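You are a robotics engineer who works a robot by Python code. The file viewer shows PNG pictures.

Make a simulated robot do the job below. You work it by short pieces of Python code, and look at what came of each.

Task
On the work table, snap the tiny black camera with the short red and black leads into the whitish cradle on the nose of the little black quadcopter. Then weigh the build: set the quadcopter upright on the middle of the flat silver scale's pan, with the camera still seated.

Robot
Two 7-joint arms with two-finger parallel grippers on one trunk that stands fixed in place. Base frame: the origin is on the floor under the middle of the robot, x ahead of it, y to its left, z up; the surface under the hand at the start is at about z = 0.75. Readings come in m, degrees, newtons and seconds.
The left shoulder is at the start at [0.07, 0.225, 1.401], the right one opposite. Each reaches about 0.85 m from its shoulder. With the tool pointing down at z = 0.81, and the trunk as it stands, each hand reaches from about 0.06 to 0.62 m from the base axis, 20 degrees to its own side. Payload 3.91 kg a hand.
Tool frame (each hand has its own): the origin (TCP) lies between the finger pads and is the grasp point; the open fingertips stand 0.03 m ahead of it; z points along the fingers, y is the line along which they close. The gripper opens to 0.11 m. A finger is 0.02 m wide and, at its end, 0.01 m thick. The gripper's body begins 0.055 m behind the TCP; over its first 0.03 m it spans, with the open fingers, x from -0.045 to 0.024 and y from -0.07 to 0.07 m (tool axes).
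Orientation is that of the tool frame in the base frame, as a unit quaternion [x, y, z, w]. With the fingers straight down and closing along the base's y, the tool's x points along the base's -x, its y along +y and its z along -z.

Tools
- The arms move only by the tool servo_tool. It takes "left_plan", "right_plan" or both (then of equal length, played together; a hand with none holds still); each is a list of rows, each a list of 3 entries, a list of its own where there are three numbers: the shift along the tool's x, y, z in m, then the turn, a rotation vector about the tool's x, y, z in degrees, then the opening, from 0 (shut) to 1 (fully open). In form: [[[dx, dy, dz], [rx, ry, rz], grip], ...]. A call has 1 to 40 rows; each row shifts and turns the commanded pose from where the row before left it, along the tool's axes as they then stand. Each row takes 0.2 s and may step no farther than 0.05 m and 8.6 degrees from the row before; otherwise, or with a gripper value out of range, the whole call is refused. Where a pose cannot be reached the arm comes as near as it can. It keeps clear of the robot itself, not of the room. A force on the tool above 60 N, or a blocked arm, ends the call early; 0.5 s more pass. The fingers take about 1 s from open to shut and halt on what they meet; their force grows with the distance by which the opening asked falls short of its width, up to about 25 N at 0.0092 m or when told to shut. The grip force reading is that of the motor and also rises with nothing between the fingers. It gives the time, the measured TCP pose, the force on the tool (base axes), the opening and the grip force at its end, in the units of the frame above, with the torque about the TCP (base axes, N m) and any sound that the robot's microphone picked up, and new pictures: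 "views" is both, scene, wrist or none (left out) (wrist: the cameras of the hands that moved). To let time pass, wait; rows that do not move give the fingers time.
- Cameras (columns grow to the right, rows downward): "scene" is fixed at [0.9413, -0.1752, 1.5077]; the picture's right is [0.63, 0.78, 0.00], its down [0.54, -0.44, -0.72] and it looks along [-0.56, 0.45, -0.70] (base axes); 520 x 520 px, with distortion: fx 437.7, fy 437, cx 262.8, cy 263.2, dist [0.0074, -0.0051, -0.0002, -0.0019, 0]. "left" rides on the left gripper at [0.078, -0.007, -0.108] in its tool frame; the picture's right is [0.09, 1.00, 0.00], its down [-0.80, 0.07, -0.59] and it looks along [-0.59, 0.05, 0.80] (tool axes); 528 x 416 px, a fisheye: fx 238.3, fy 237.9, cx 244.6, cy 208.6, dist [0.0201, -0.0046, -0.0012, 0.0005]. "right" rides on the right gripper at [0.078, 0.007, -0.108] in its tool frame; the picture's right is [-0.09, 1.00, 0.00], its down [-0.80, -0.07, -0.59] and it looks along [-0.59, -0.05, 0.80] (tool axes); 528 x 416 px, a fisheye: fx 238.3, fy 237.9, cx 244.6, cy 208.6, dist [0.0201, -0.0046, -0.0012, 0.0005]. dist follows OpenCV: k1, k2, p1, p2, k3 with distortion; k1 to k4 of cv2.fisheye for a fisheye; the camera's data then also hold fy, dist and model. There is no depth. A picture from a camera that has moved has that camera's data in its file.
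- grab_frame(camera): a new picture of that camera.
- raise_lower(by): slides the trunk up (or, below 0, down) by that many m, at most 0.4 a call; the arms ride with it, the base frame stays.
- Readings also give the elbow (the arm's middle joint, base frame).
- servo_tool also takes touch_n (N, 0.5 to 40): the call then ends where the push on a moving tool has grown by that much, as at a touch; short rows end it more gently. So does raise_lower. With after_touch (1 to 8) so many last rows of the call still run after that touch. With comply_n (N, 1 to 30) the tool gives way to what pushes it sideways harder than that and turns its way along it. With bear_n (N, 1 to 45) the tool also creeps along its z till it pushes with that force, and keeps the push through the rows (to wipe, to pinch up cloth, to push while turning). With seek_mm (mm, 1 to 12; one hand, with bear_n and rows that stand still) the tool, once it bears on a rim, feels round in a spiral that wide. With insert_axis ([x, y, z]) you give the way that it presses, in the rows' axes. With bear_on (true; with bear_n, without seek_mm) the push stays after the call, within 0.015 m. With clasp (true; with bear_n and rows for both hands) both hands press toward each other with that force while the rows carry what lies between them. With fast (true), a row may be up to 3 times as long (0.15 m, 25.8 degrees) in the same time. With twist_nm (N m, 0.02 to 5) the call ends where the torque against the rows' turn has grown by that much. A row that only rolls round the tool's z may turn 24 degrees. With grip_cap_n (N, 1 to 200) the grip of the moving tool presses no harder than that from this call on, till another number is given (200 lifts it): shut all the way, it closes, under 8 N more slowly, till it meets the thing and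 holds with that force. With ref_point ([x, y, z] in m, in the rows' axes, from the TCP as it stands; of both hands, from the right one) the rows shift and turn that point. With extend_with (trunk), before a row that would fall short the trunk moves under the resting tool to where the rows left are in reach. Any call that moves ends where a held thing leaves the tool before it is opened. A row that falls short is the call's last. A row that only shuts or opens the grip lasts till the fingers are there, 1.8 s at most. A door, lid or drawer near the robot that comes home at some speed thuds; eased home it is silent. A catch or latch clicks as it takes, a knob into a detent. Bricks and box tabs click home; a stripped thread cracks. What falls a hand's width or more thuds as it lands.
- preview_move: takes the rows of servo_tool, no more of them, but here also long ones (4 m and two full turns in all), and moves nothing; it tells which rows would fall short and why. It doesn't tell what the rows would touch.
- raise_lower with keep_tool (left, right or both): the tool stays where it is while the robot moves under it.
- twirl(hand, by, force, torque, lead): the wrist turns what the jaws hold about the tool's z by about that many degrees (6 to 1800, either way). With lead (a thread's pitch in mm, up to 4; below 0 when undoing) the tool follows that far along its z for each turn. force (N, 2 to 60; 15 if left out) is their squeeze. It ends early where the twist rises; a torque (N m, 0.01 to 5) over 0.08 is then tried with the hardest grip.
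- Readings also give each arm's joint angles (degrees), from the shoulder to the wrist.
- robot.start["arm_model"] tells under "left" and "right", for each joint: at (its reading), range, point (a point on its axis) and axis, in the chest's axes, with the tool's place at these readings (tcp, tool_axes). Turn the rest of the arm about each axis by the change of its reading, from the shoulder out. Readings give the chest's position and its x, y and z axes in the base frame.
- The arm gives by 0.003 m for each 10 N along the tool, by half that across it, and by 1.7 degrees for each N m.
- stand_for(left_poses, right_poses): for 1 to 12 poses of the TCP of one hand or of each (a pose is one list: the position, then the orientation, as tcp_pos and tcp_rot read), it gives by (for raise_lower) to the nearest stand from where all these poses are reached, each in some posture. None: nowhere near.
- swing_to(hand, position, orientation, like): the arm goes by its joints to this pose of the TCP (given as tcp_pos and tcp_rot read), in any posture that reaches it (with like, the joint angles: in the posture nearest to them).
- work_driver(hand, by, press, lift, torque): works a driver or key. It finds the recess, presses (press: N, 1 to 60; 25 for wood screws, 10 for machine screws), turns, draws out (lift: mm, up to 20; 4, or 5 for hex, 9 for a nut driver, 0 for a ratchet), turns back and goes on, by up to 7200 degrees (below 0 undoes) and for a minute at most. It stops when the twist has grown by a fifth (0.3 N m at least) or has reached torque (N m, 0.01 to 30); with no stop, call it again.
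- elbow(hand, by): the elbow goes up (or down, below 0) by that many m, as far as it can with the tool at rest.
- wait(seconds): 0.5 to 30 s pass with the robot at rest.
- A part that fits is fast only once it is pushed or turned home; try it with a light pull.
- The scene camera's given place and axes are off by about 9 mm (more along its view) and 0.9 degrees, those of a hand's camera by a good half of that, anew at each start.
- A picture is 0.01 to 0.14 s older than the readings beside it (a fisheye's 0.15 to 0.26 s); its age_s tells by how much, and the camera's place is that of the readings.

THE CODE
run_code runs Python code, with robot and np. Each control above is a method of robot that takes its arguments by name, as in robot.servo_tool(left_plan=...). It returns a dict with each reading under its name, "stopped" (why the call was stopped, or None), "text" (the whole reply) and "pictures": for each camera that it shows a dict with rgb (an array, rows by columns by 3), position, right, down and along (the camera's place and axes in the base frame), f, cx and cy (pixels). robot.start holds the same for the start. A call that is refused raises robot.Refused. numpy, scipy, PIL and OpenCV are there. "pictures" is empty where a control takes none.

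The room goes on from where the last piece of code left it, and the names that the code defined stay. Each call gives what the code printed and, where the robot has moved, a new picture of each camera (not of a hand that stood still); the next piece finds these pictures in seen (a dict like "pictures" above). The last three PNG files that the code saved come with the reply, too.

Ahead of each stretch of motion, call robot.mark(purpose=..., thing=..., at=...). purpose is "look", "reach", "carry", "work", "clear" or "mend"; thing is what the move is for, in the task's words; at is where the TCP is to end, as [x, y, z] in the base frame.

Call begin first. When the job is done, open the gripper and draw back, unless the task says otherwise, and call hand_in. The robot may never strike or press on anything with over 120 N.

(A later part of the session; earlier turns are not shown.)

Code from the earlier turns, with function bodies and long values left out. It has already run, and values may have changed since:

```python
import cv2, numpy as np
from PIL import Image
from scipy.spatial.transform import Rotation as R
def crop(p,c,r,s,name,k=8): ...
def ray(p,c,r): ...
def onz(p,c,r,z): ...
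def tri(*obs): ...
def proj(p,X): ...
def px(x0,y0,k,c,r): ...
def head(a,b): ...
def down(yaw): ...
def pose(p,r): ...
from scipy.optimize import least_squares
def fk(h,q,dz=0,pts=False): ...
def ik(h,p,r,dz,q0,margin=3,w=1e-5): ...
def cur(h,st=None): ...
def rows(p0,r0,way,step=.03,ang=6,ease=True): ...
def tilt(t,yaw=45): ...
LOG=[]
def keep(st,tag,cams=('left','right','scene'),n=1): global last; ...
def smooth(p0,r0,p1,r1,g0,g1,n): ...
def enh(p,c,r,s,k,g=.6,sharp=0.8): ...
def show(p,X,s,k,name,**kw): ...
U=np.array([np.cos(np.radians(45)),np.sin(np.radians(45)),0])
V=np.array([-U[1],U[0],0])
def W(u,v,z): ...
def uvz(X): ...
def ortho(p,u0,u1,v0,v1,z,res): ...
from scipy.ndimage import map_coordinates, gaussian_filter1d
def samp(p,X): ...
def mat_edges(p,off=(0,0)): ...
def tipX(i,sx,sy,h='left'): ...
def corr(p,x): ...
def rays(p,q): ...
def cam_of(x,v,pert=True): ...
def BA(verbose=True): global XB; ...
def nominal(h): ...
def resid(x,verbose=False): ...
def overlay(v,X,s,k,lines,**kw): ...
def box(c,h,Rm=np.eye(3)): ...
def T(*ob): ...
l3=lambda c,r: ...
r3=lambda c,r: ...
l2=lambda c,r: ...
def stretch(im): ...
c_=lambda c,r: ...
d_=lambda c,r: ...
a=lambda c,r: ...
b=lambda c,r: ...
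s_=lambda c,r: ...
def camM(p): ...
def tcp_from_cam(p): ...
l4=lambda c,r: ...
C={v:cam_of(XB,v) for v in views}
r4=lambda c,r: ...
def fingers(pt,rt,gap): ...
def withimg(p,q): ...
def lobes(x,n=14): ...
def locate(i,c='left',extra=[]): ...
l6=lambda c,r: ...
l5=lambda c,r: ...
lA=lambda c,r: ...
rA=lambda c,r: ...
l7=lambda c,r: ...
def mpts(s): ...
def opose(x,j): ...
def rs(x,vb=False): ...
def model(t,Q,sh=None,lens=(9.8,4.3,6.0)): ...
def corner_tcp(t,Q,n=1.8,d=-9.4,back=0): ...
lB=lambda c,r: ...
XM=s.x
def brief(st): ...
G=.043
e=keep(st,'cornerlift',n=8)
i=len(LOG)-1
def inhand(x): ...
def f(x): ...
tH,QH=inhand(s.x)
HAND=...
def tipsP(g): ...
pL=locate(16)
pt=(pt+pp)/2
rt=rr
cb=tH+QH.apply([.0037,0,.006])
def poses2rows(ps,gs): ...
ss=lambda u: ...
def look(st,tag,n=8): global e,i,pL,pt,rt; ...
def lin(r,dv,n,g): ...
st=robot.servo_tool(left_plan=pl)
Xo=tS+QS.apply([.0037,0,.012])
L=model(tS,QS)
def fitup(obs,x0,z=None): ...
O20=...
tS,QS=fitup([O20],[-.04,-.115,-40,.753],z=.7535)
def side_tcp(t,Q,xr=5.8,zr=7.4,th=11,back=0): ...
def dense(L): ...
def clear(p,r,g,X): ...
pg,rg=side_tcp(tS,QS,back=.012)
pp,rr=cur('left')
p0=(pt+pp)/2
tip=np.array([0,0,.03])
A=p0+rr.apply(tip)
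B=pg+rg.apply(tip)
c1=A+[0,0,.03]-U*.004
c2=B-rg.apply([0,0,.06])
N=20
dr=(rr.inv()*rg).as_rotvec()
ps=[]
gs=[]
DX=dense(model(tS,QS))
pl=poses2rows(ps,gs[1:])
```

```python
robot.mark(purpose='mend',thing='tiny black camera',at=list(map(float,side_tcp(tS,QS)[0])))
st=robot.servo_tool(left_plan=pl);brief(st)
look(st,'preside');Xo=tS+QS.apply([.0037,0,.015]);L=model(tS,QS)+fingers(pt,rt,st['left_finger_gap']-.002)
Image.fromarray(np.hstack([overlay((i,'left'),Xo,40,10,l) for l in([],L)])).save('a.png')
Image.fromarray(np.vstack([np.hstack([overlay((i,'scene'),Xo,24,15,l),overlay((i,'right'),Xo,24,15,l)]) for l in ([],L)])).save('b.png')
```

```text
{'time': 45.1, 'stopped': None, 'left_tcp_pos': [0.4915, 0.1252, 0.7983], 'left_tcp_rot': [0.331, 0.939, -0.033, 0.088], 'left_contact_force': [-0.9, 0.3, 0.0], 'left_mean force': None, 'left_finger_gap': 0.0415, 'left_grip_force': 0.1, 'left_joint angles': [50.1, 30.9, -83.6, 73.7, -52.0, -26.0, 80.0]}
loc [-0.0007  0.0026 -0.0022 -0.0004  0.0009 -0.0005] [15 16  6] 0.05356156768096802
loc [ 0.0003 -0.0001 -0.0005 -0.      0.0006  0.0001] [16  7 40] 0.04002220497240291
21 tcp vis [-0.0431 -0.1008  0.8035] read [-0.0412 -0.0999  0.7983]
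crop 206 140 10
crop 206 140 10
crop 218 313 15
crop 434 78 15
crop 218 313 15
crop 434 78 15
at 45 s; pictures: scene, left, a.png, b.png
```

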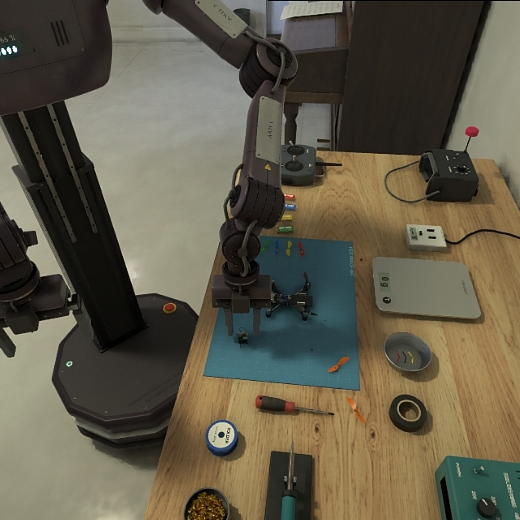

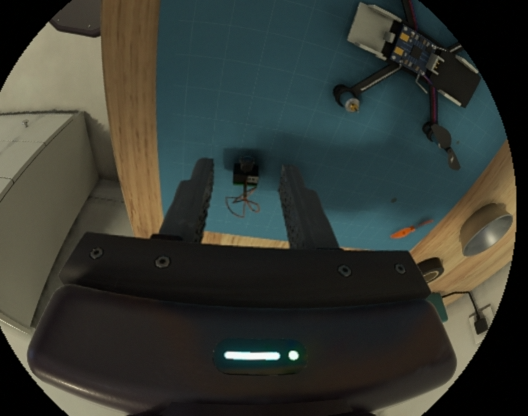

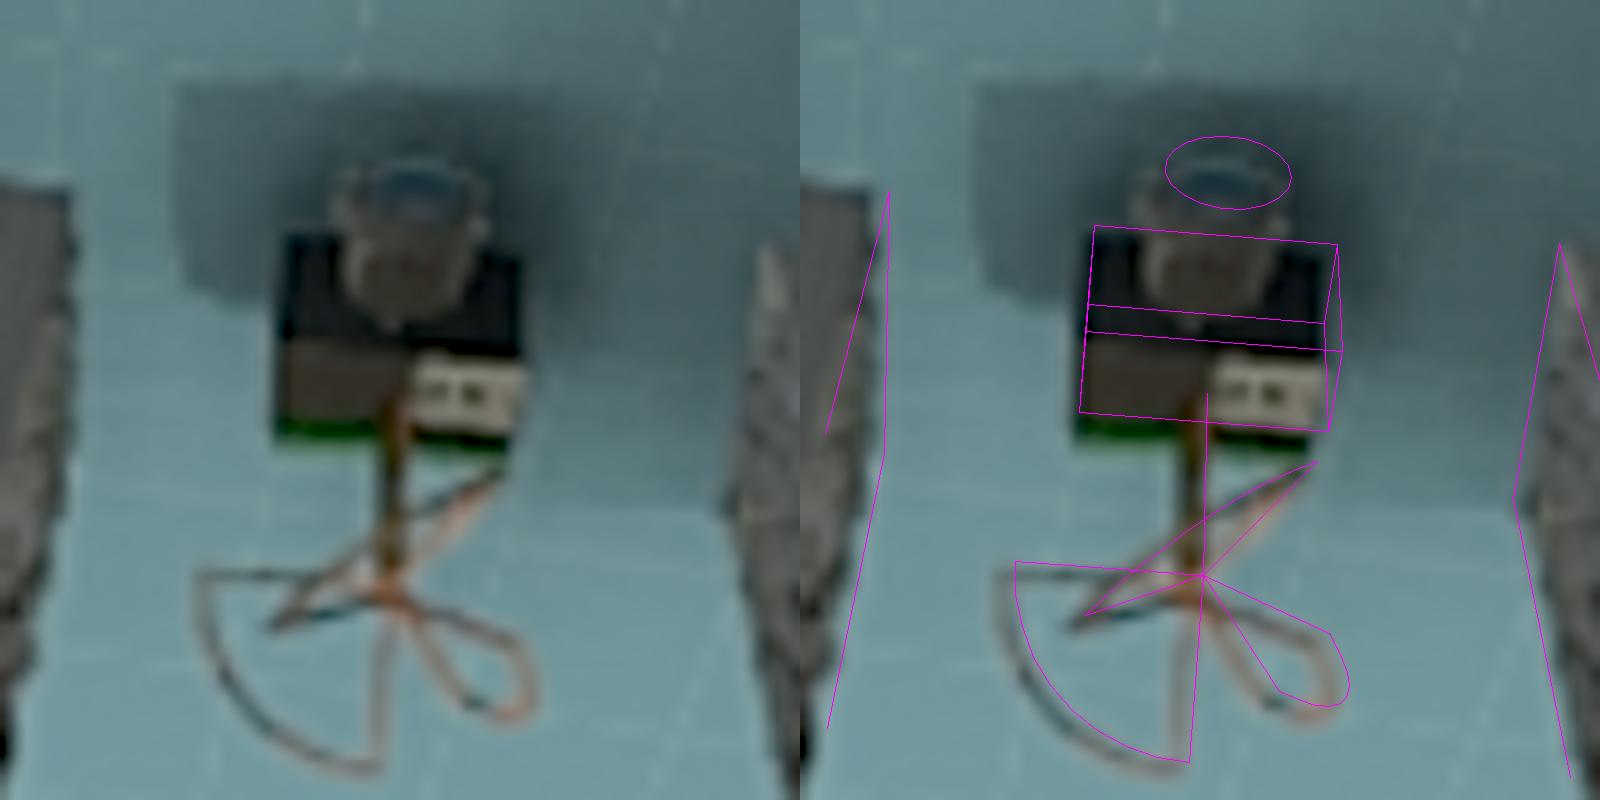

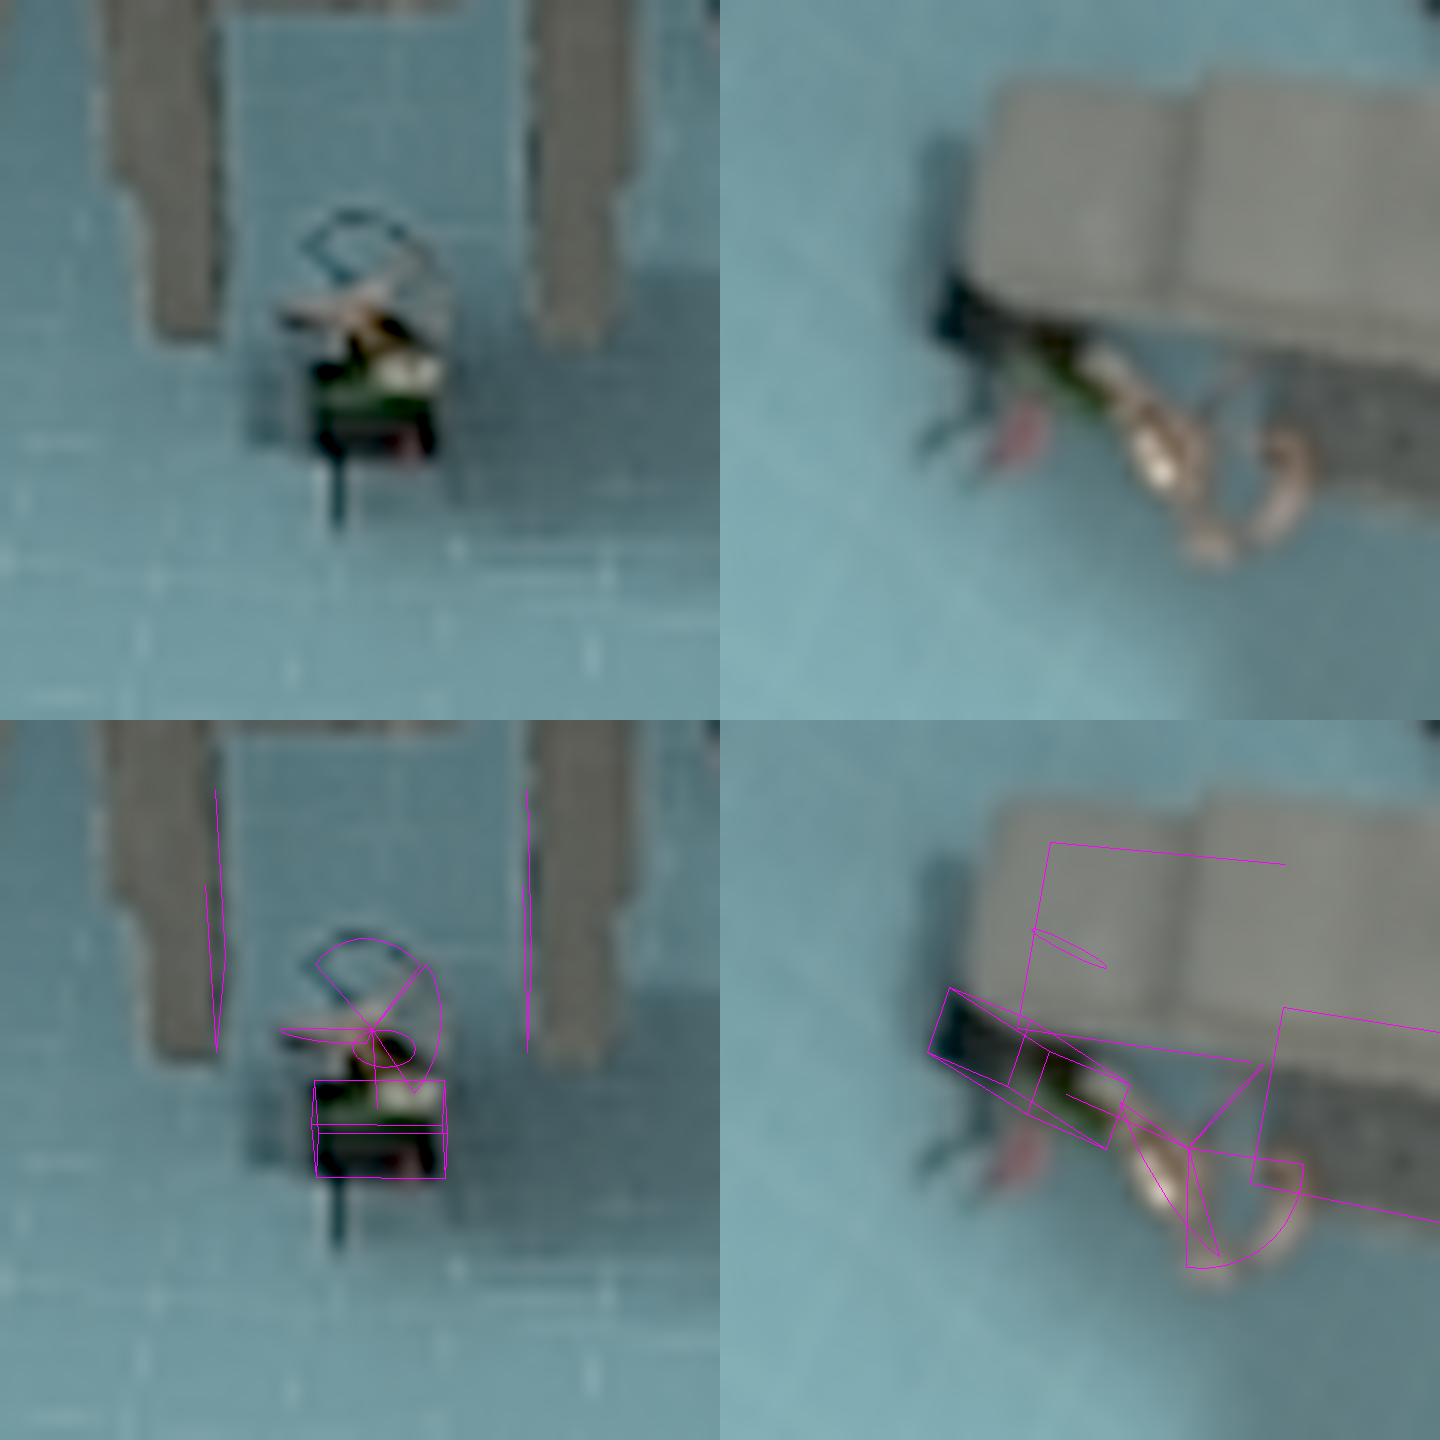

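```python
st=robot.wait(seconds=.5);brief(st);look(st,'preside2')
# find grid
for v in [(2,'left'),(22,'left')]:
    o=ortho(C[v],-.105,-.02,-.19,.06,XB[23],.0002).sum(2);h=o-cv2.GaussianBlur(o,(0,0),8)
    from scipy.signal import find_peaks
    for ax,s0 in[(1,-.105),(0,-.19)]:
        pr=gaussian_filter1d(np.median(h,axis=ax),1.5);pk,_=find_peaks(pr,distance=60,height=pr.max()*.25);print(v,ax,(s0+pk*.0002)*1000)
```

```text
{'time': 45.6, 'stopped': None, 'left_tcp_pos': [0.4916, 0.1251, 0.7986], 'left_tcp_rot': [0.331, 0.939, -0.033, 0.089], 'left_contact_force': [0.4, 0.3, 0.1], 'left_mean force': [-0.01, -0.14, -0.13], 'left_finger_gap': 0.0415, 'left_grip_force': 0.0, 'left_joint angles': [50.1, 31.0, -83.6, 73.8, -52.0, -26.0, 80.0]}
loc [ 0.0002 -0.0006  0.0006  0.0004  0.001  -0.0011] [15 16  7] 0.04530610850067193
loc [ 0.0002  0.     -0.0004 -0.      0.0008 -0.    ] [16  7 40] 0.03510776851169391
22 tcp vis [-0.0425 -0.1006  0.7994] read [-0.0412 -0.1001  0.7986]
(2, 'left') 1 [-88. -68. -48. -28.]
(2, 'left') 0 [-181.6 -162.  -142.  -121.8 -102.2  -81.8  -62.   -42.2  -22.    -2.    18.    38.2   58. ]
(22, 'left') 1 [-88.2 -48.2 -28. ]
(22, 'left') 0 [-161.6 -142.   -81.8  -62.   -42.   -22. ]
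at 46 s; pictures: scene
```

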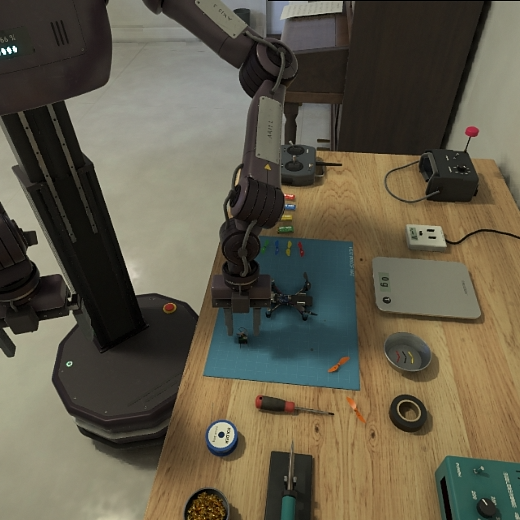

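```python
GU,GV,ZM=-.1081,-.2019,.7529
def grid_obs(p):
    im=p.get('flt',p['rgb']).astype(np.float32);out=[]
    s=np.arange(-.004,.00401,.0002);t=np.linspace(.003,.017,15);pos=np.array(p['position'])
    for ax in(0,1):
        for a in range(1,15 if ax==0 else 21):
            for b in range(0,21 if ax==0 else 15):
                if ax==0: c=W(GU+.02*a,GV+.02*b,ZM);n_,t_=U,V
                else: c=W(GU+.02*b,GV+.02*a,ZM);n_,t_=V,U
                d=c-pos;Ld=np.linalg.norm(d)
                if Ld>.36 or -d[2]/Ld<.45 or d@p['along']/Ld<.45: continue
                G=c+s[:,None,None]*n_+t[None,:,None]*t_
                q=proj(p,G.reshape(-1,3)).reshape(len(s),len(t),2).astype(np.float32)
                o=cv2.remap(im,q[...,0],q[...,1],cv2.INTER_CUBIC)
                if ((o[...,2]-o[...,0])/(o[...,2]+o[...,0]+1)).min()<.17: continue
                pr=o.sum(2).mean(1);ed=np.abs(s)>.0028;pr=pr-np.polyval(np.polyfit(s[ed],pr[ed],1),s);pr=gaussian_filter1d(pr,1.5);j=np.argmax(pr)
                if pr[j]<4 or abs(s[j])>.0024 or -pr.min()>.6*pr[j]: continue
                dj=.5*(pr[j-1]-pr[j+1])/(pr[j-1]-2*pr[j]+pr[j+1])
                out.append((ax,(GU,GV)[ax]+.02*a,*proj(p,c+n_*(s[j]+dj*.0002)+t_*.01)[0]))
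    return np.array(out).reshape(-1,4)
def refine(v):
    p0=C[v];E=grid_obs(p0);M=mat_edges(p0)
    def f(x):
        p=corr(p0,x);r=[x/np.array([.002]*3+[.004]*3)]
        for Z,w in[(E,.12),(M,.5)]:
            if len(Z)==0: continue
            if Z is E: ax=Z[:,0].astype(int);val=Z[:,1];q=Z[:,2:];z=ZM
            else:
                k=Z[:,0].astype(int);ax=k//2;val=np.array([GU,GU+.3,GV,GV+.42])[k];q=Z[:,1:];cc=uvz(p['position']);z=np.where(np.array([cc[0]<GU,cc[0]>GU+.3,cc[1]<GV,cc[1]>GV+.42])[k],ZM-.0012,ZM)
            d=rays(p,q);L=(z-p['position'][2])/d[:,2];X=uvz(p['position']+d*L[:,None]);dn=np.where(ax==0,d@U,d@V)
            r.append((np.where(ax==0,X[:,0],X[:,1])-val)*p['f']/L*np.abs(d[:,2])/np.hypot(dn,d[:,2])/w)
        return np.concatenate(r)
    s=least_squares(f,np.zeros(6),loss='soft_l1',x_scale=.001);C[v]=corr(p0,s.x)
    return len(E),round(float(np.median(np.abs(s.fun[6:6+len(E)]))*.12),3) if len(E) else None
for k in [8]: locate(k)
for k in [1,2,3,4,5,7,8,10,17,19,20,22]:
    r_=refine((k,'left'));a_,b_=tcp_from_cam(C[(k,'left')]);pp,rr=cur('left',LOG[k]['st']);print(k,r_,((uvz(a_)-uvz(pp))*1000).round(1),np.degrees((b_*rr.inv()).as_rotvec()).round(2))
for v in [(22,'right'),(2,'right'),(0,'scene')]: print(refine(v))
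C[(22,'scene')]=withimg(C[(0,'scene')],LOG[22]['scene'])
Image.fromarray(np.hstack([overlay((22,'left'),Xo,40,10,[]),overlay((22,'right'),Xo+[0,0,.005],25,16,[])])).save('a.png')
Xc=W(.002,-.0015,.769)
Image.fromarray(np.hstack([overlay((22,'left'),Xc,34,12,[],g=.8),overlay((19,'left'),Xc,24,17,[],g=.8)])).save('b.png')
```

```text
loc [ 0.0005 -0.0003 -0.0003 -0.0003  0.0002 -0.0003] [22  3  3  6] 0.09024412703893099
1 (144, 0.09) [ 1.2 -1.  -0.8] [ 0.    0.07 -0.17]
2 (224, 0.108) [ 1.4 -0.6 -0. ] [-0.01 -0.05 -0.02]
3 (85, 0.119) [-0.6 -2.6  0.6] [-0.06 -0.03 -0.01]
4 (69, 0.081) [-0.3 -1.5 -1. ] [-0.04  0.09  0.07]
5 (72, 0.075) [-0.6  0.1 -0.7] [-0.01  0.03  0.12]
7 (65, 0.078) [-0.1  0.7 -1.1] [-0.02  0.04  0.16]
8 (65, 0.075) [-1.1 -0.4 -1.3] [-0.11  0.06  0.04]
10 (131, 0.093) [ 0.6 -0.7  0.5] [-0.08  0.01  0.05]
17 (193, 0.091) [-1.1 -1.9  0.8] [-0.59 -0.06  0.79]
19 (178, 0.099) [-1.1 -1.3  0.7] [ 0.3  -0.15  0.04]
20 (216, 0.094) [-1.4 -2.1  0.5] [ 0.15 -0.1   0.01]
22 (132, 0.101) [-1.2 -0.4  0.9] [-0.05 -0.03 -0.16]
(0, None)
(118, 0.077)
(0, None)
crop 205 144 10
crop 435 77 16
crop 343 -3 12
crop 79 70 17
at 46 s; pictures: a.png, b.png
```

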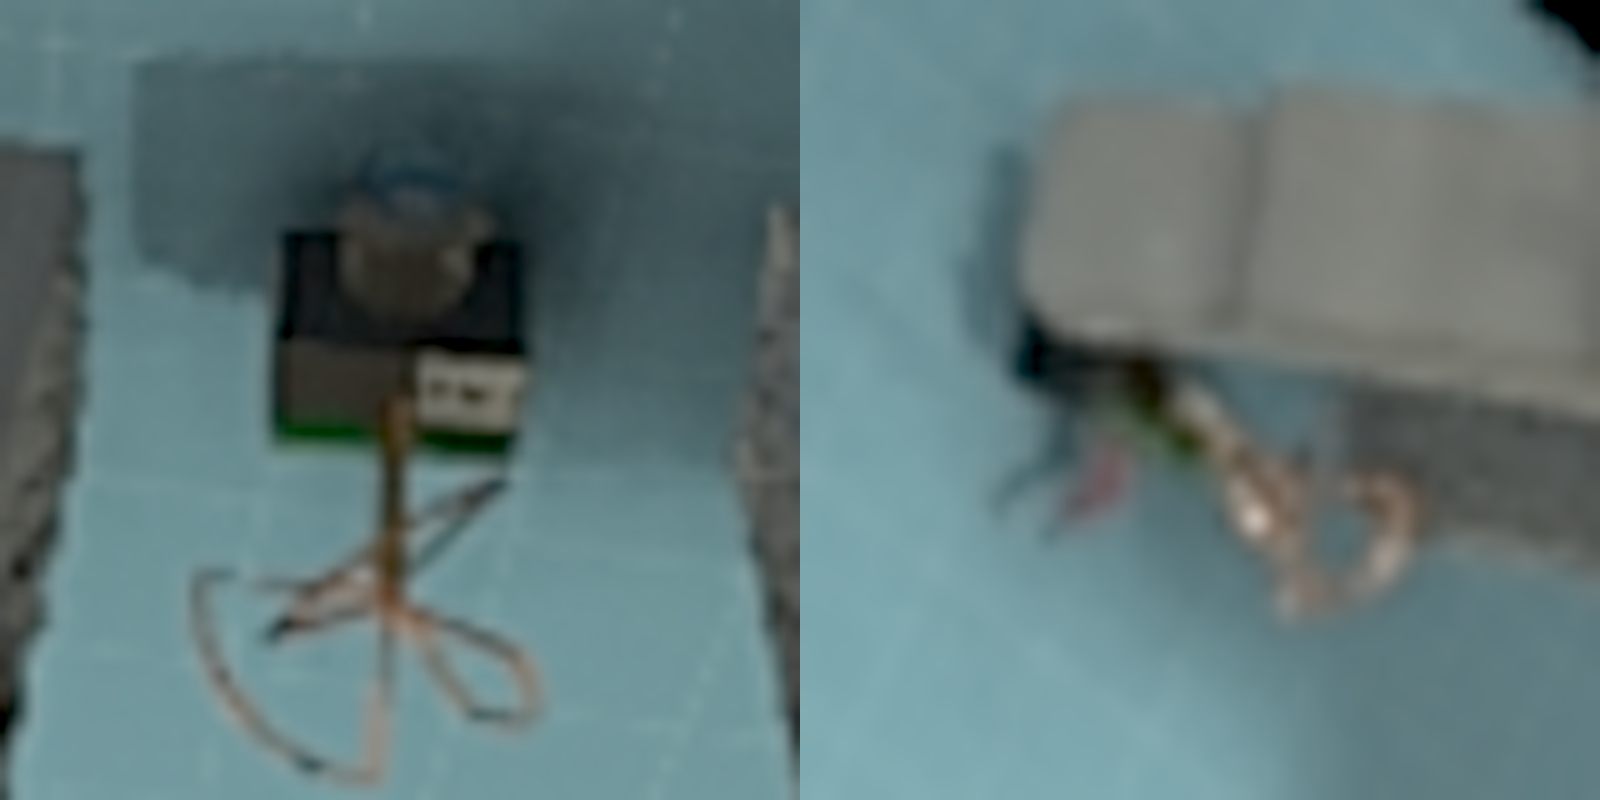

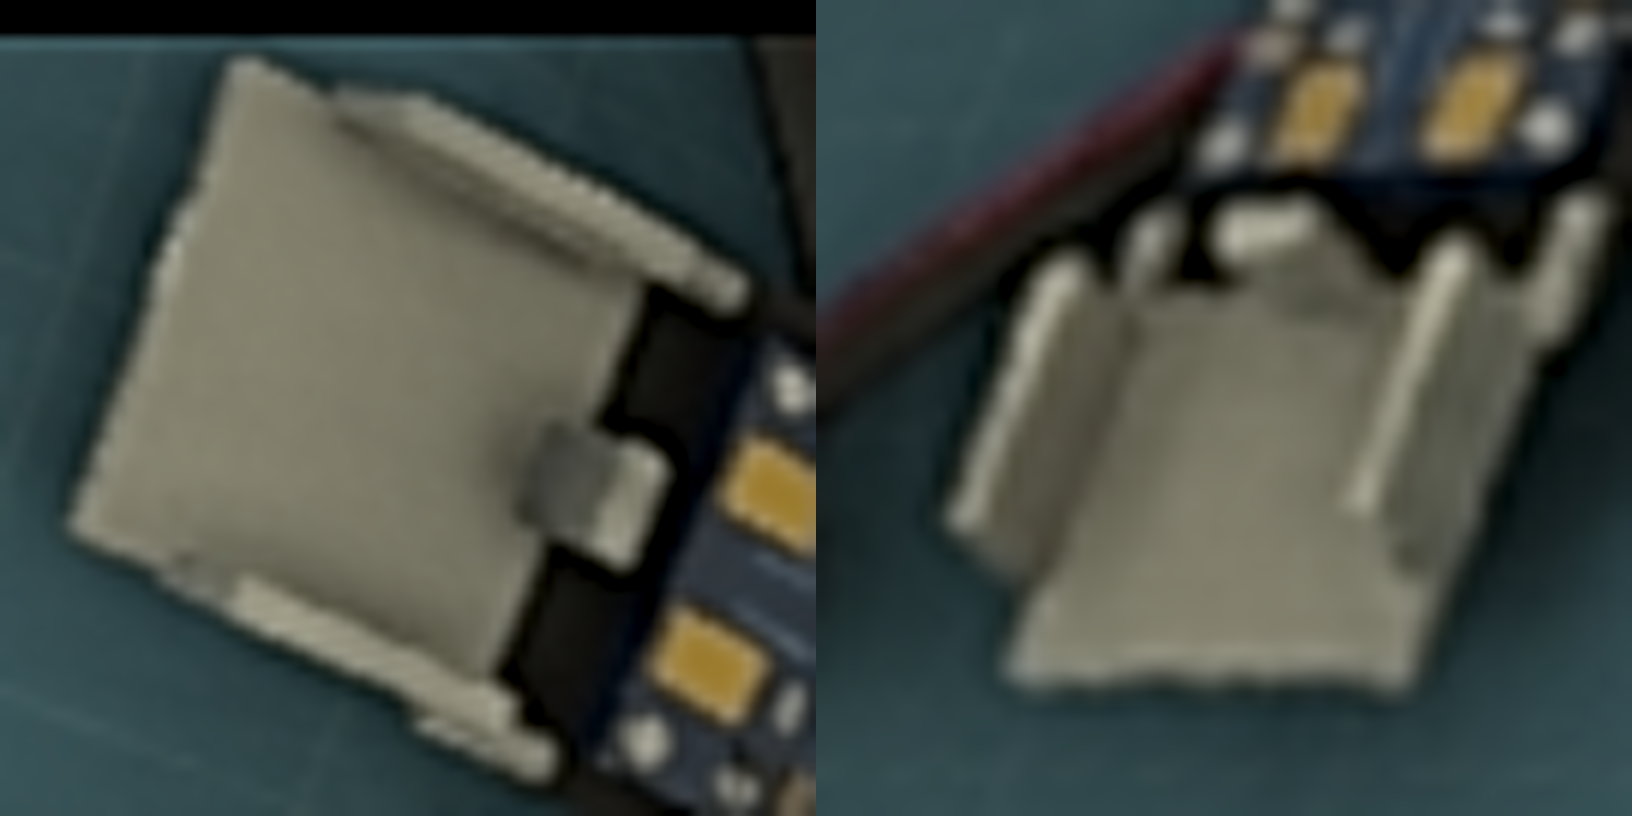

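```python
a=lambda c,r:((22,'left'),px(343,-3,12,c,r));b=lambda c,r:((19,'left'),px(79,70,17,c-816,r));c2_=lambda c,r:((2,'left'),px(221,136,14,c,r));d_=lambda c,r:((1,'left'),px(62,169,21,c-672,r-672))
for nm,ob in [('front+',[a(232,55),b(1005,680),c2_(562,170)]),('front-',[a(66,525),b(1415,686),c2_(119,160)]),
 ('ck+ tf',[a(415,105),b(958,527),c2_(556,298)]),('ck+ tr',[a(697,268),b(1072,252)]),('ck- tf',[a(235,590),b(1357,512),c2_(122,290)]),('ck- tr',[a(515,712),b(1457,235)]),
 ('stop top',[a(632,507),b(1265,226),c2_(332,550)]),('stop bot',[a(533,470),b(1325,322),c2_(335,483)]),('ck+ bf in',[a(330,122),b(1040,590),c2_(522,245)]),('pad-',[a(710,665),b(1474,110)])]:
    X,er=T(*ob);print(nm,(X*1000).round(1),er)
O22=((22,'left'),(205,144,10),{'fb-':(282,229),'fb+':(522,243),'ft-':(274,335),'pcb-':(273,443),'hub':(390,598),'A1':(196,574),'A2':(376,782),'C1':(510,480),'C2':(268,638),'B1':(468,712),'B2':(524,655)})
fitup([O22],[-.04,-.115,-40,.753]);tS,QS=fitup([O20,O22],[-.04,-.115,-40,.753])
pt,rt=tcp_from_cam(C[(22,'left')]);F=fingers(pt,rt,.0395)
for L in F: print((QS.inv().apply(np.array(L)-tS)*1000).round(1))
L=model(tS,QS)+F
Image.fromarray(np.hstack([overlay((22,'scene'),Xo,24,16,L),overlay((22,'right'),Xo+[0,0,.005],24,16,L)])).save('a.png')
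```

```text
front+ [ -9.4   9.7 765.4] [0.0001, 0.0001, 0.0001]
front- [ -9.1 -13.2 764.4] [0.0003, 0.0002, 0.0003]
ck+ tf [ -5.    9.5 772.8] [0.0005, 0.0002, 0.0003]
ck+ tr [  9.7   9.4 772.4] [0.0, 0.0]
ck- tf [ -4.8 -12.8 772.5] [0.0002, 0.0, 0.0002]
ck- tr [  9.6 -12.4 772.2] [0.0001, 0.0001]
stop top [ 10.3  -1.8 772.7] [0.0003, 0.0, 0.0003]
stop bot [  9.6  -1.7 765.6] [0.0001, 0.0002, 0.0001]
ck+ bf in [ -5.5   8.1 767.2] [0.0004, 0.0001, 0.0003]
pad- [ 21.   -6.1 766.5] [0.0002, 0.0002]
fit [ -0.0421  -0.1122 -39.7114   0.7551] rms 0.34
fit [ -0.0419  -0.1136 -39.5291   0.7536] rms 0.37
[[-22.3 -20.3  44.2]
 [-16.7 -20.3  15. ]
 [  2.  -20.1  18.6]
 [ -3.6 -20.1  47.8]]
[[-22.7  21.5  44. ]
 [-17.   21.5  14.9]
 [  1.6  21.7  18.5]
 [ -4.   21.7  47.6]]
crop 218 312 16
crop 436 78 16
at 46 s; pictures: a.png
```

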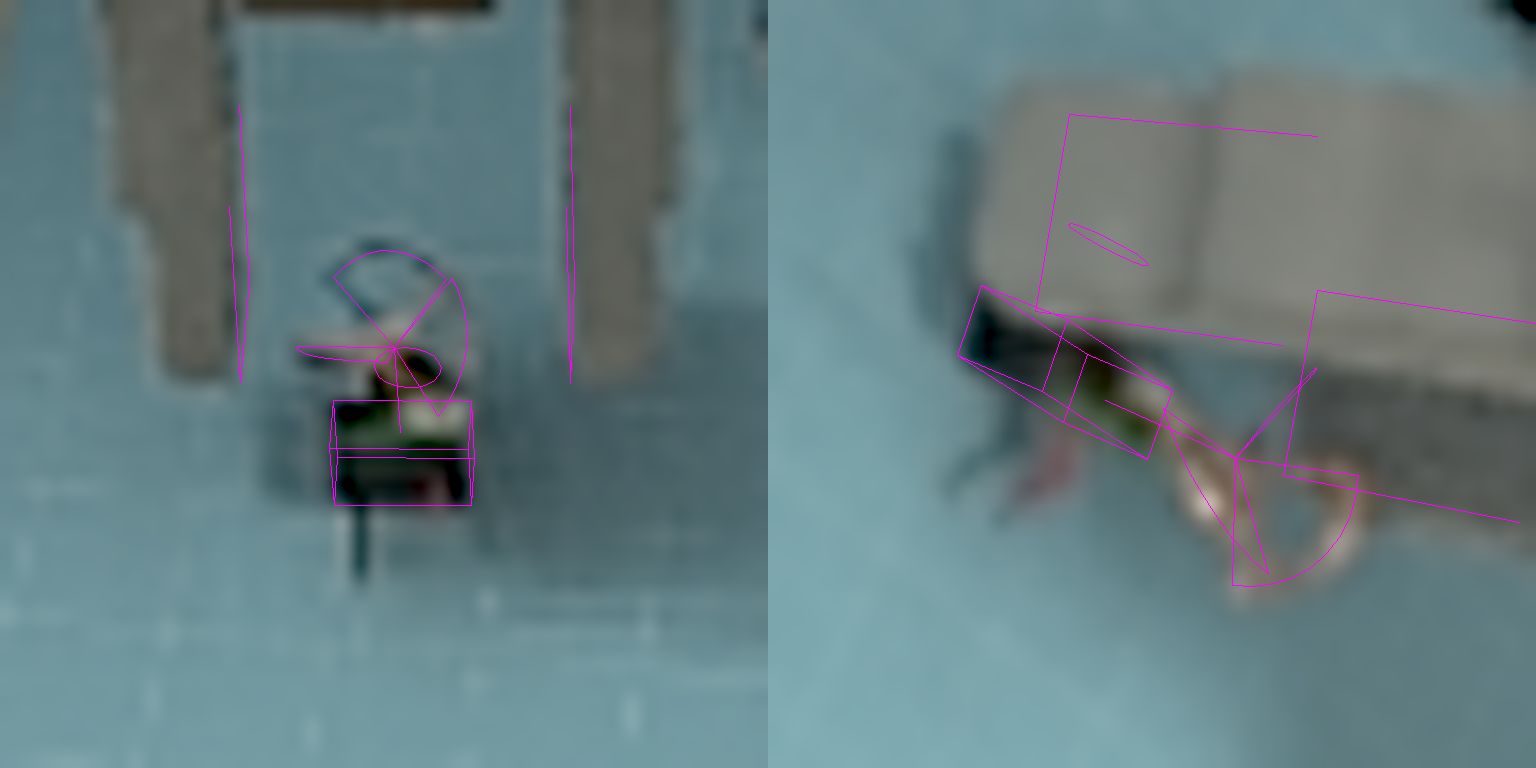

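```python
pg,rg=side_tcp(tS,QS,xr=5.6,zr=7.2)
still=lambda g,n=1:[[[0,0,0],[0,0,0],float(g)] for _ in range(n)]
pl=smooth(pt,rt,pg,rg,.38,.26,4)+still(.26,2)
robot.mark(purpose='mend',thing='tiny black camera',at=list(map(float,pg)))
st=robot.servo_tool(left_plan=pl,grip_cap_n=7);brief(st)
def look(st,tag,n=8):
    global e,i,pL,pt,rt
    e=keep(st,tag,n=n);i=len(LOG)-1
    locate(i);print(refine((i,'left')));pL=C[(i,'left')];C[(i,'scene')]=withimg(C[(0,'scene')],e['scene']);pt,rt=tcp_from_cam(pL)
    try: locate(i,'right')
    except Exception as ex: print('right',ex)
    print(i,'tcp vis',uvz(pt),'read',uvz(cur('left')[0]))
look(st,'atside');F=fingers(pt,rt,st['left_finger_gap']-.002)
for L in F: print((QS.inv().apply(np.array(L)-tS)*1000).round(1))
L=model(tS,QS)+F
Image.fromarray(np.hstack([overlay((i,'left'),Xo,40,10,L),overlay((i,'right'),Xo,25,16,[])])).save('a.png')
```

```text
{'time': 46.8, 'stopped': None, 'left_tcp_pos': [0.4936, 0.1222, 0.7879], 'left_tcp_rot': [0.335, 0.937, -0.031, 0.092], 'left_contact_force': [-0.1, -0.4, 0.1], 'left_mean force': [-0.21, 0.14, -0.06], 'left_finger_gap': 0.0294, 'left_grip_force': 0.0, 'left_joint angles': [49.6, 29.5, -84.2, 71.1, -50.2, -25.6, 78.1]}
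loc [-0.0011 -0.0003  0.0001 -0.0008  0.     -0.0012] [18 14] 0.07091987812247336
(120, 0.091)
loc [ 0.0002 -0.     -0.0005 -0.0001  0.0007 -0.    ] [16  7 40] 0.04187580641133466
23 tcp vis [-0.0426 -0.1045  0.7887] read [-0.0419 -0.1035  0.7879]
[[-18.4 -14.7  33.2]
 [-12.7 -14.7   4.1]
 [  6.  -14.6   7.8]
 [  0.2 -14.6  36.9]]
[[-18.5  15.   33.2]
 [-12.8  15.    4.1]
 [  5.9  15.1   7.8]
 [  0.1  15.1  36.9]]
crop 206 150 10
crop 433 77 16
at 47 s; pictures: scene, left, a.png
```

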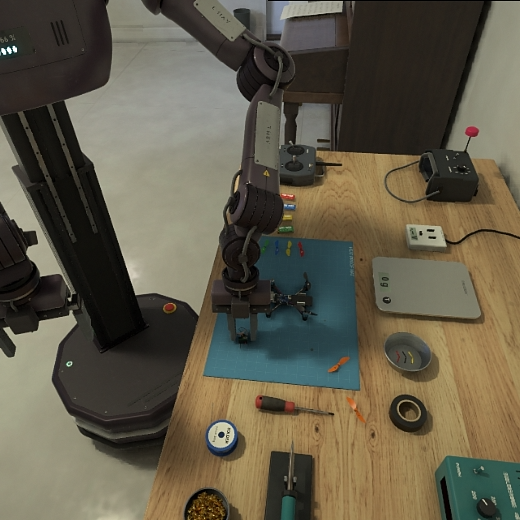

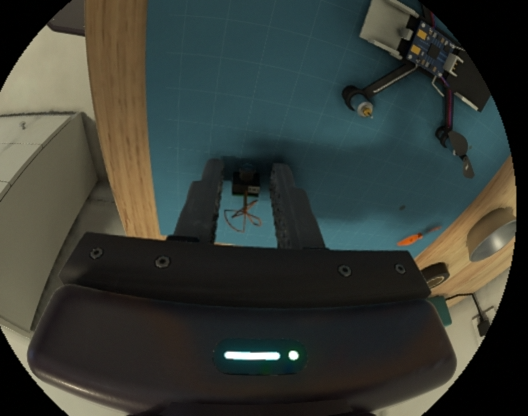

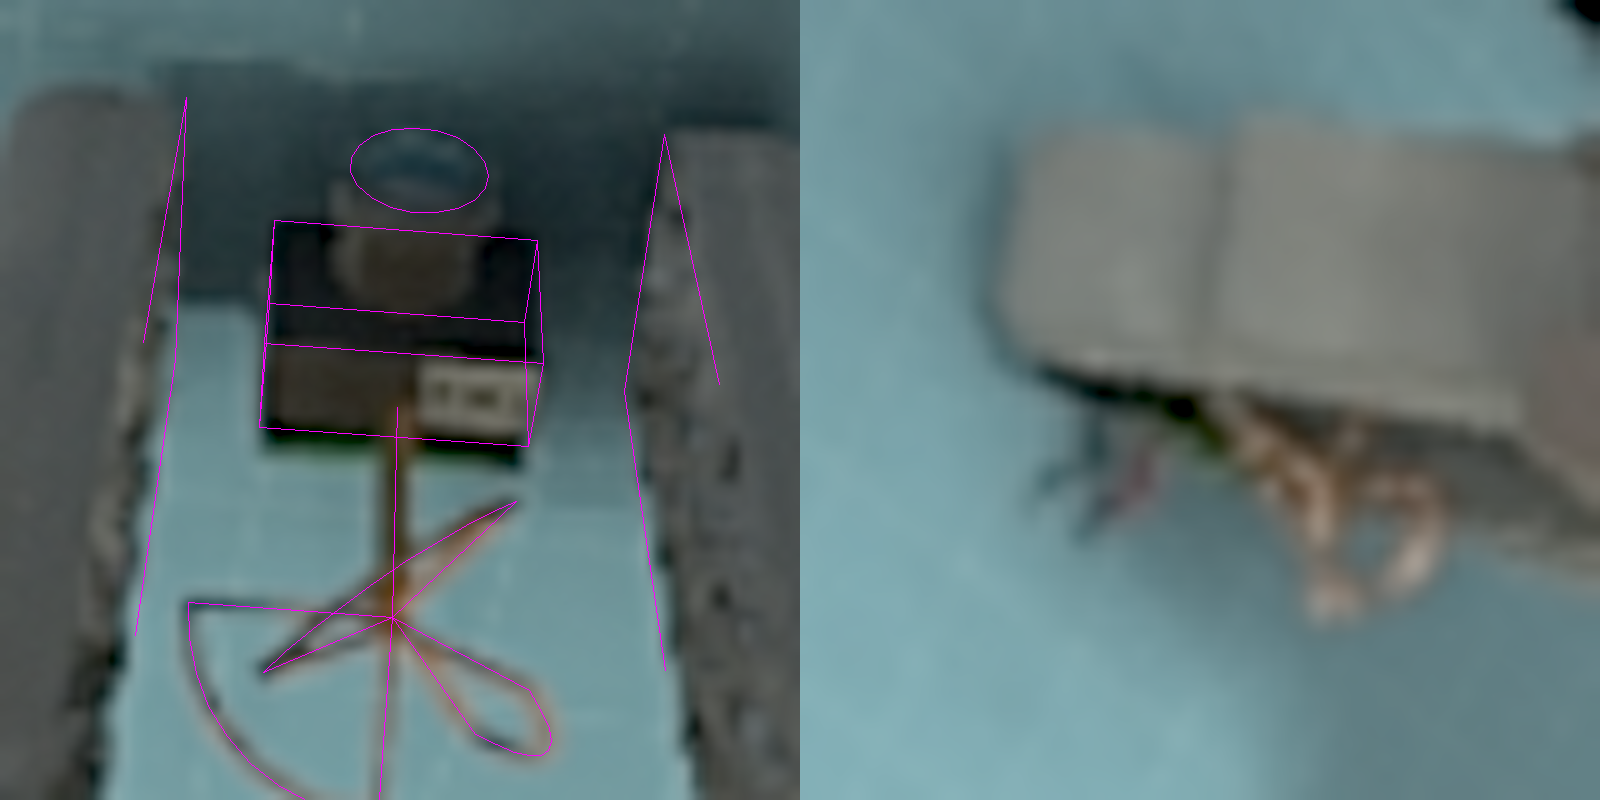

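```python
pp,rr=cur('left')
st=robot.servo_tool(left_plan=lin(rr,[0,0,-.0008],1,.23)+still(0,3),grip_cap_n=7);brief(st)
look(st,'sidegrip');F=fingers(pt,rt,st['left_finger_gap']-.002)
for L in F: print((QS.inv().apply(np.array(L)-tS)*1000).round(1))
L=model(tS,QS)+F
Image.fromarray(np.hstack([overlay((i,'left'),Xo,40,10,L),overlay((i,'scene'),Xo,25,16,[])])).save('a.png')
```

```text
{'time': 48.4, 'stopped': None, 'left_tcp_pos': [0.494, 0.1226, 0.7883], 'left_tcp_rot': [0.336, 0.937, -0.032, 0.089], 'left_contact_force': [-0.8, 0.2, 0.4], 'left_mean force': [-0.21, -0.13, -0.14], 'left_finger_gap': 0.0175, 'left_grip_force': 7.0, 'left_joint angles': [49.6, 29.2, -84.1, 70.7, -50.4, -25.4, 78.1]}
loc [ 0.0003 -0.0006  0.0007  0.0003  0.0004 -0.0006] [17 14] 0.05425488059731214
(113, 0.08)
loc [ 0.0002 -0.0001 -0.0003 -0.      0.0005 -0.0001] [16  6 40] 0.03282818221803055
24 tcp vis [-0.0418 -0.1053  0.7877] read [-0.0413 -0.1035  0.7883]
[[-17.6  -8.1  32.3]
 [-12.   -8.1   3.1]
 [  6.7  -8.1   6.7]
 [  1.1  -8.   35.9]]
[[-17.6   9.7  32.3]
 [-12.1   9.7   3.1]
 [  6.6   9.7   6.7]
 [  1.    9.8  35.8]]
crop 205 151 10
crop 217 311 16
at 48 s; pictures: scene, left, a.png
```

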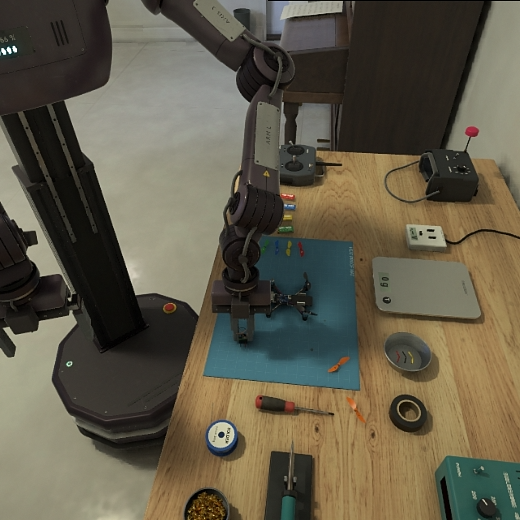

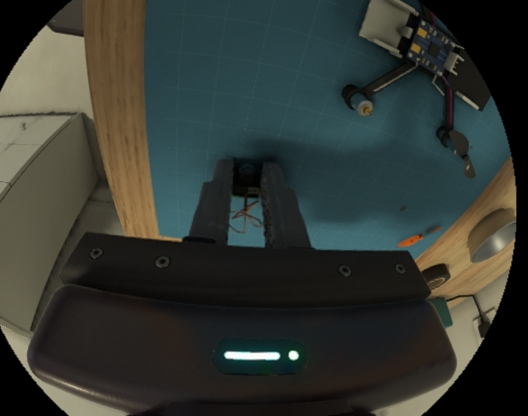

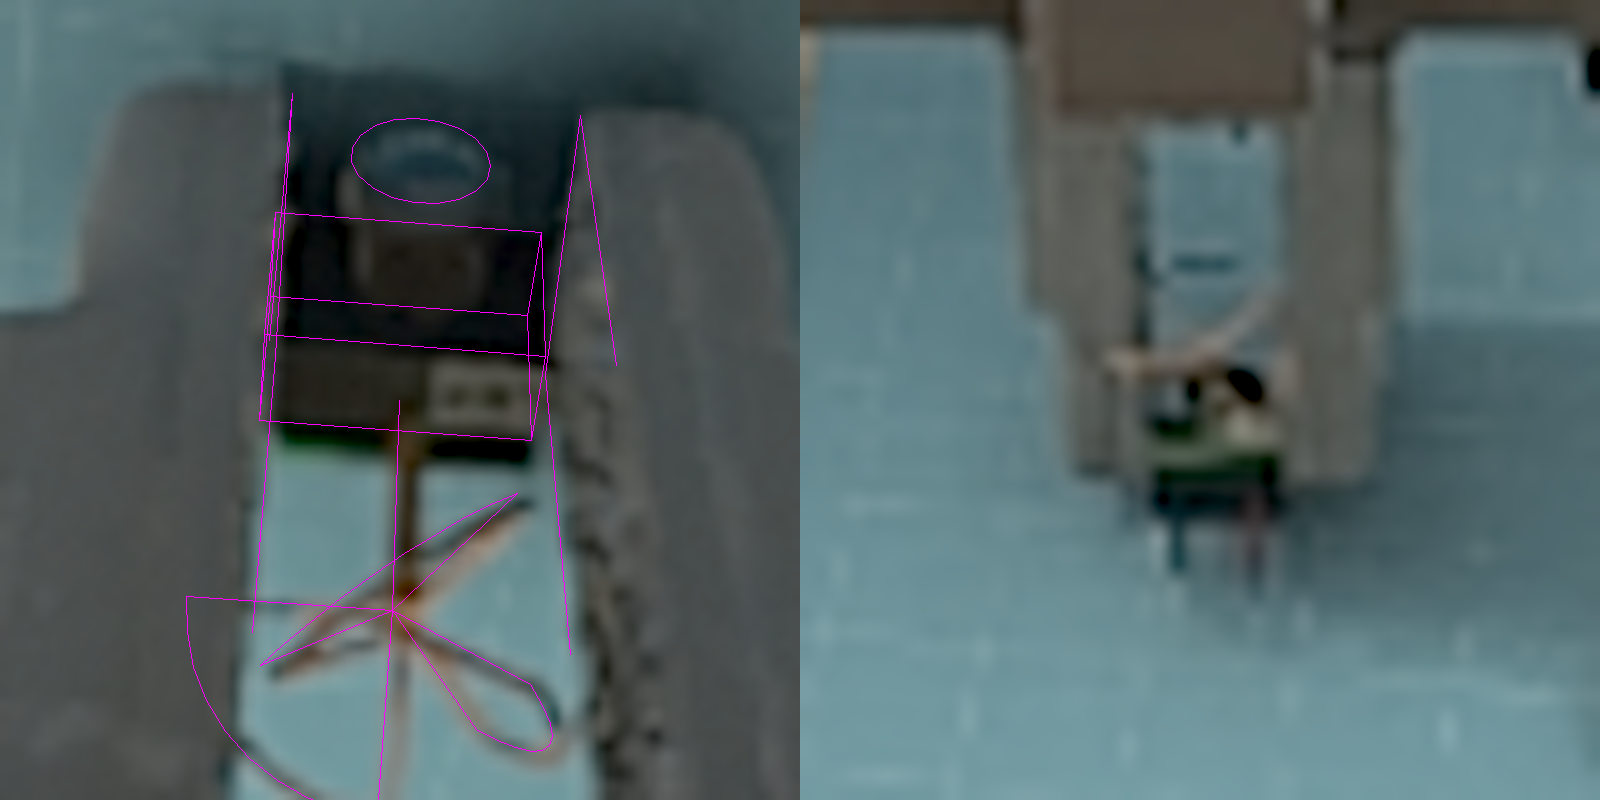

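```python
O24=((24,'left'),(205,151,10),{'fb-':(286,220),'ft-':(276,342),'pcb-':(275,447),'hub':(403,620),'C1':(533,500),'C2':(271,678)})
t_,Q_=fitup([O24],[-.04,-.113,-40,.753],z=.7532)
tH,QH=rt.inv().apply(t_-pt),rt.inv()*Q_;print(tH,QH.as_matrix())
pp,rr=cur('left')
robot.mark(purpose='carry',thing='tiny black camera',at=list(map(float,W(-.008,-.0016,.80))))
st=robot.servo_tool(left_plan=lin(rr,[0,0,.005],3,0)+still(0,3));brief(st)
look(st,'sidelift')
Image.fromarray(np.hstack([enh(LOG[-2]['left'],245,192,40,10,g=.5)[0],enh(LOG[-1]['left'],245,192,40,10,g=.5)[0]])).save('a.png')
```

```text
fit [ -0.041   -0.1146 -40.0641   0.753 ] rms 0.32
[-0.0027  0.      0.0357] [[-0.9821 -0.0125 -0.1878]
 [-0.0122  0.9999 -0.0025]
 [ 0.1878 -0.0001 -0.9822]]
{'time': 49.7, 'stopped': None, 'left_tcp_pos': [0.4935, 0.1226, 0.7907], 'left_tcp_rot': [0.336, 0.937, -0.032, 0.089], 'left_contact_force': [-0.1, 0.8, -0.8], 'left_mean force': [-0.06, -0.4, -0.12], 'left_finger_gap': 0.0175, 'left_grip_force': 6.2, 'left_joint angles': [49.8, 29.7, -83.8, 71.6, -51.1, -25.6, 78.5]}
loc [-0.0003  0.0002 -0.0003 -0.0001  0.0001 -0.0001] [18 14] 0.048915159077293574
(123, 0.098)
loc [ 0.0002 -0.     -0.0004  0.      0.0006 -0.    ] [16  6 40] 0.034399637837454464
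25 tcp vis [-0.0421 -0.1047  0.7925] read [-0.0416 -0.1032  0.7907]
crop 205 152 10
crop 205 152 10
at 50 s; pictures: scene, left, a.png
```

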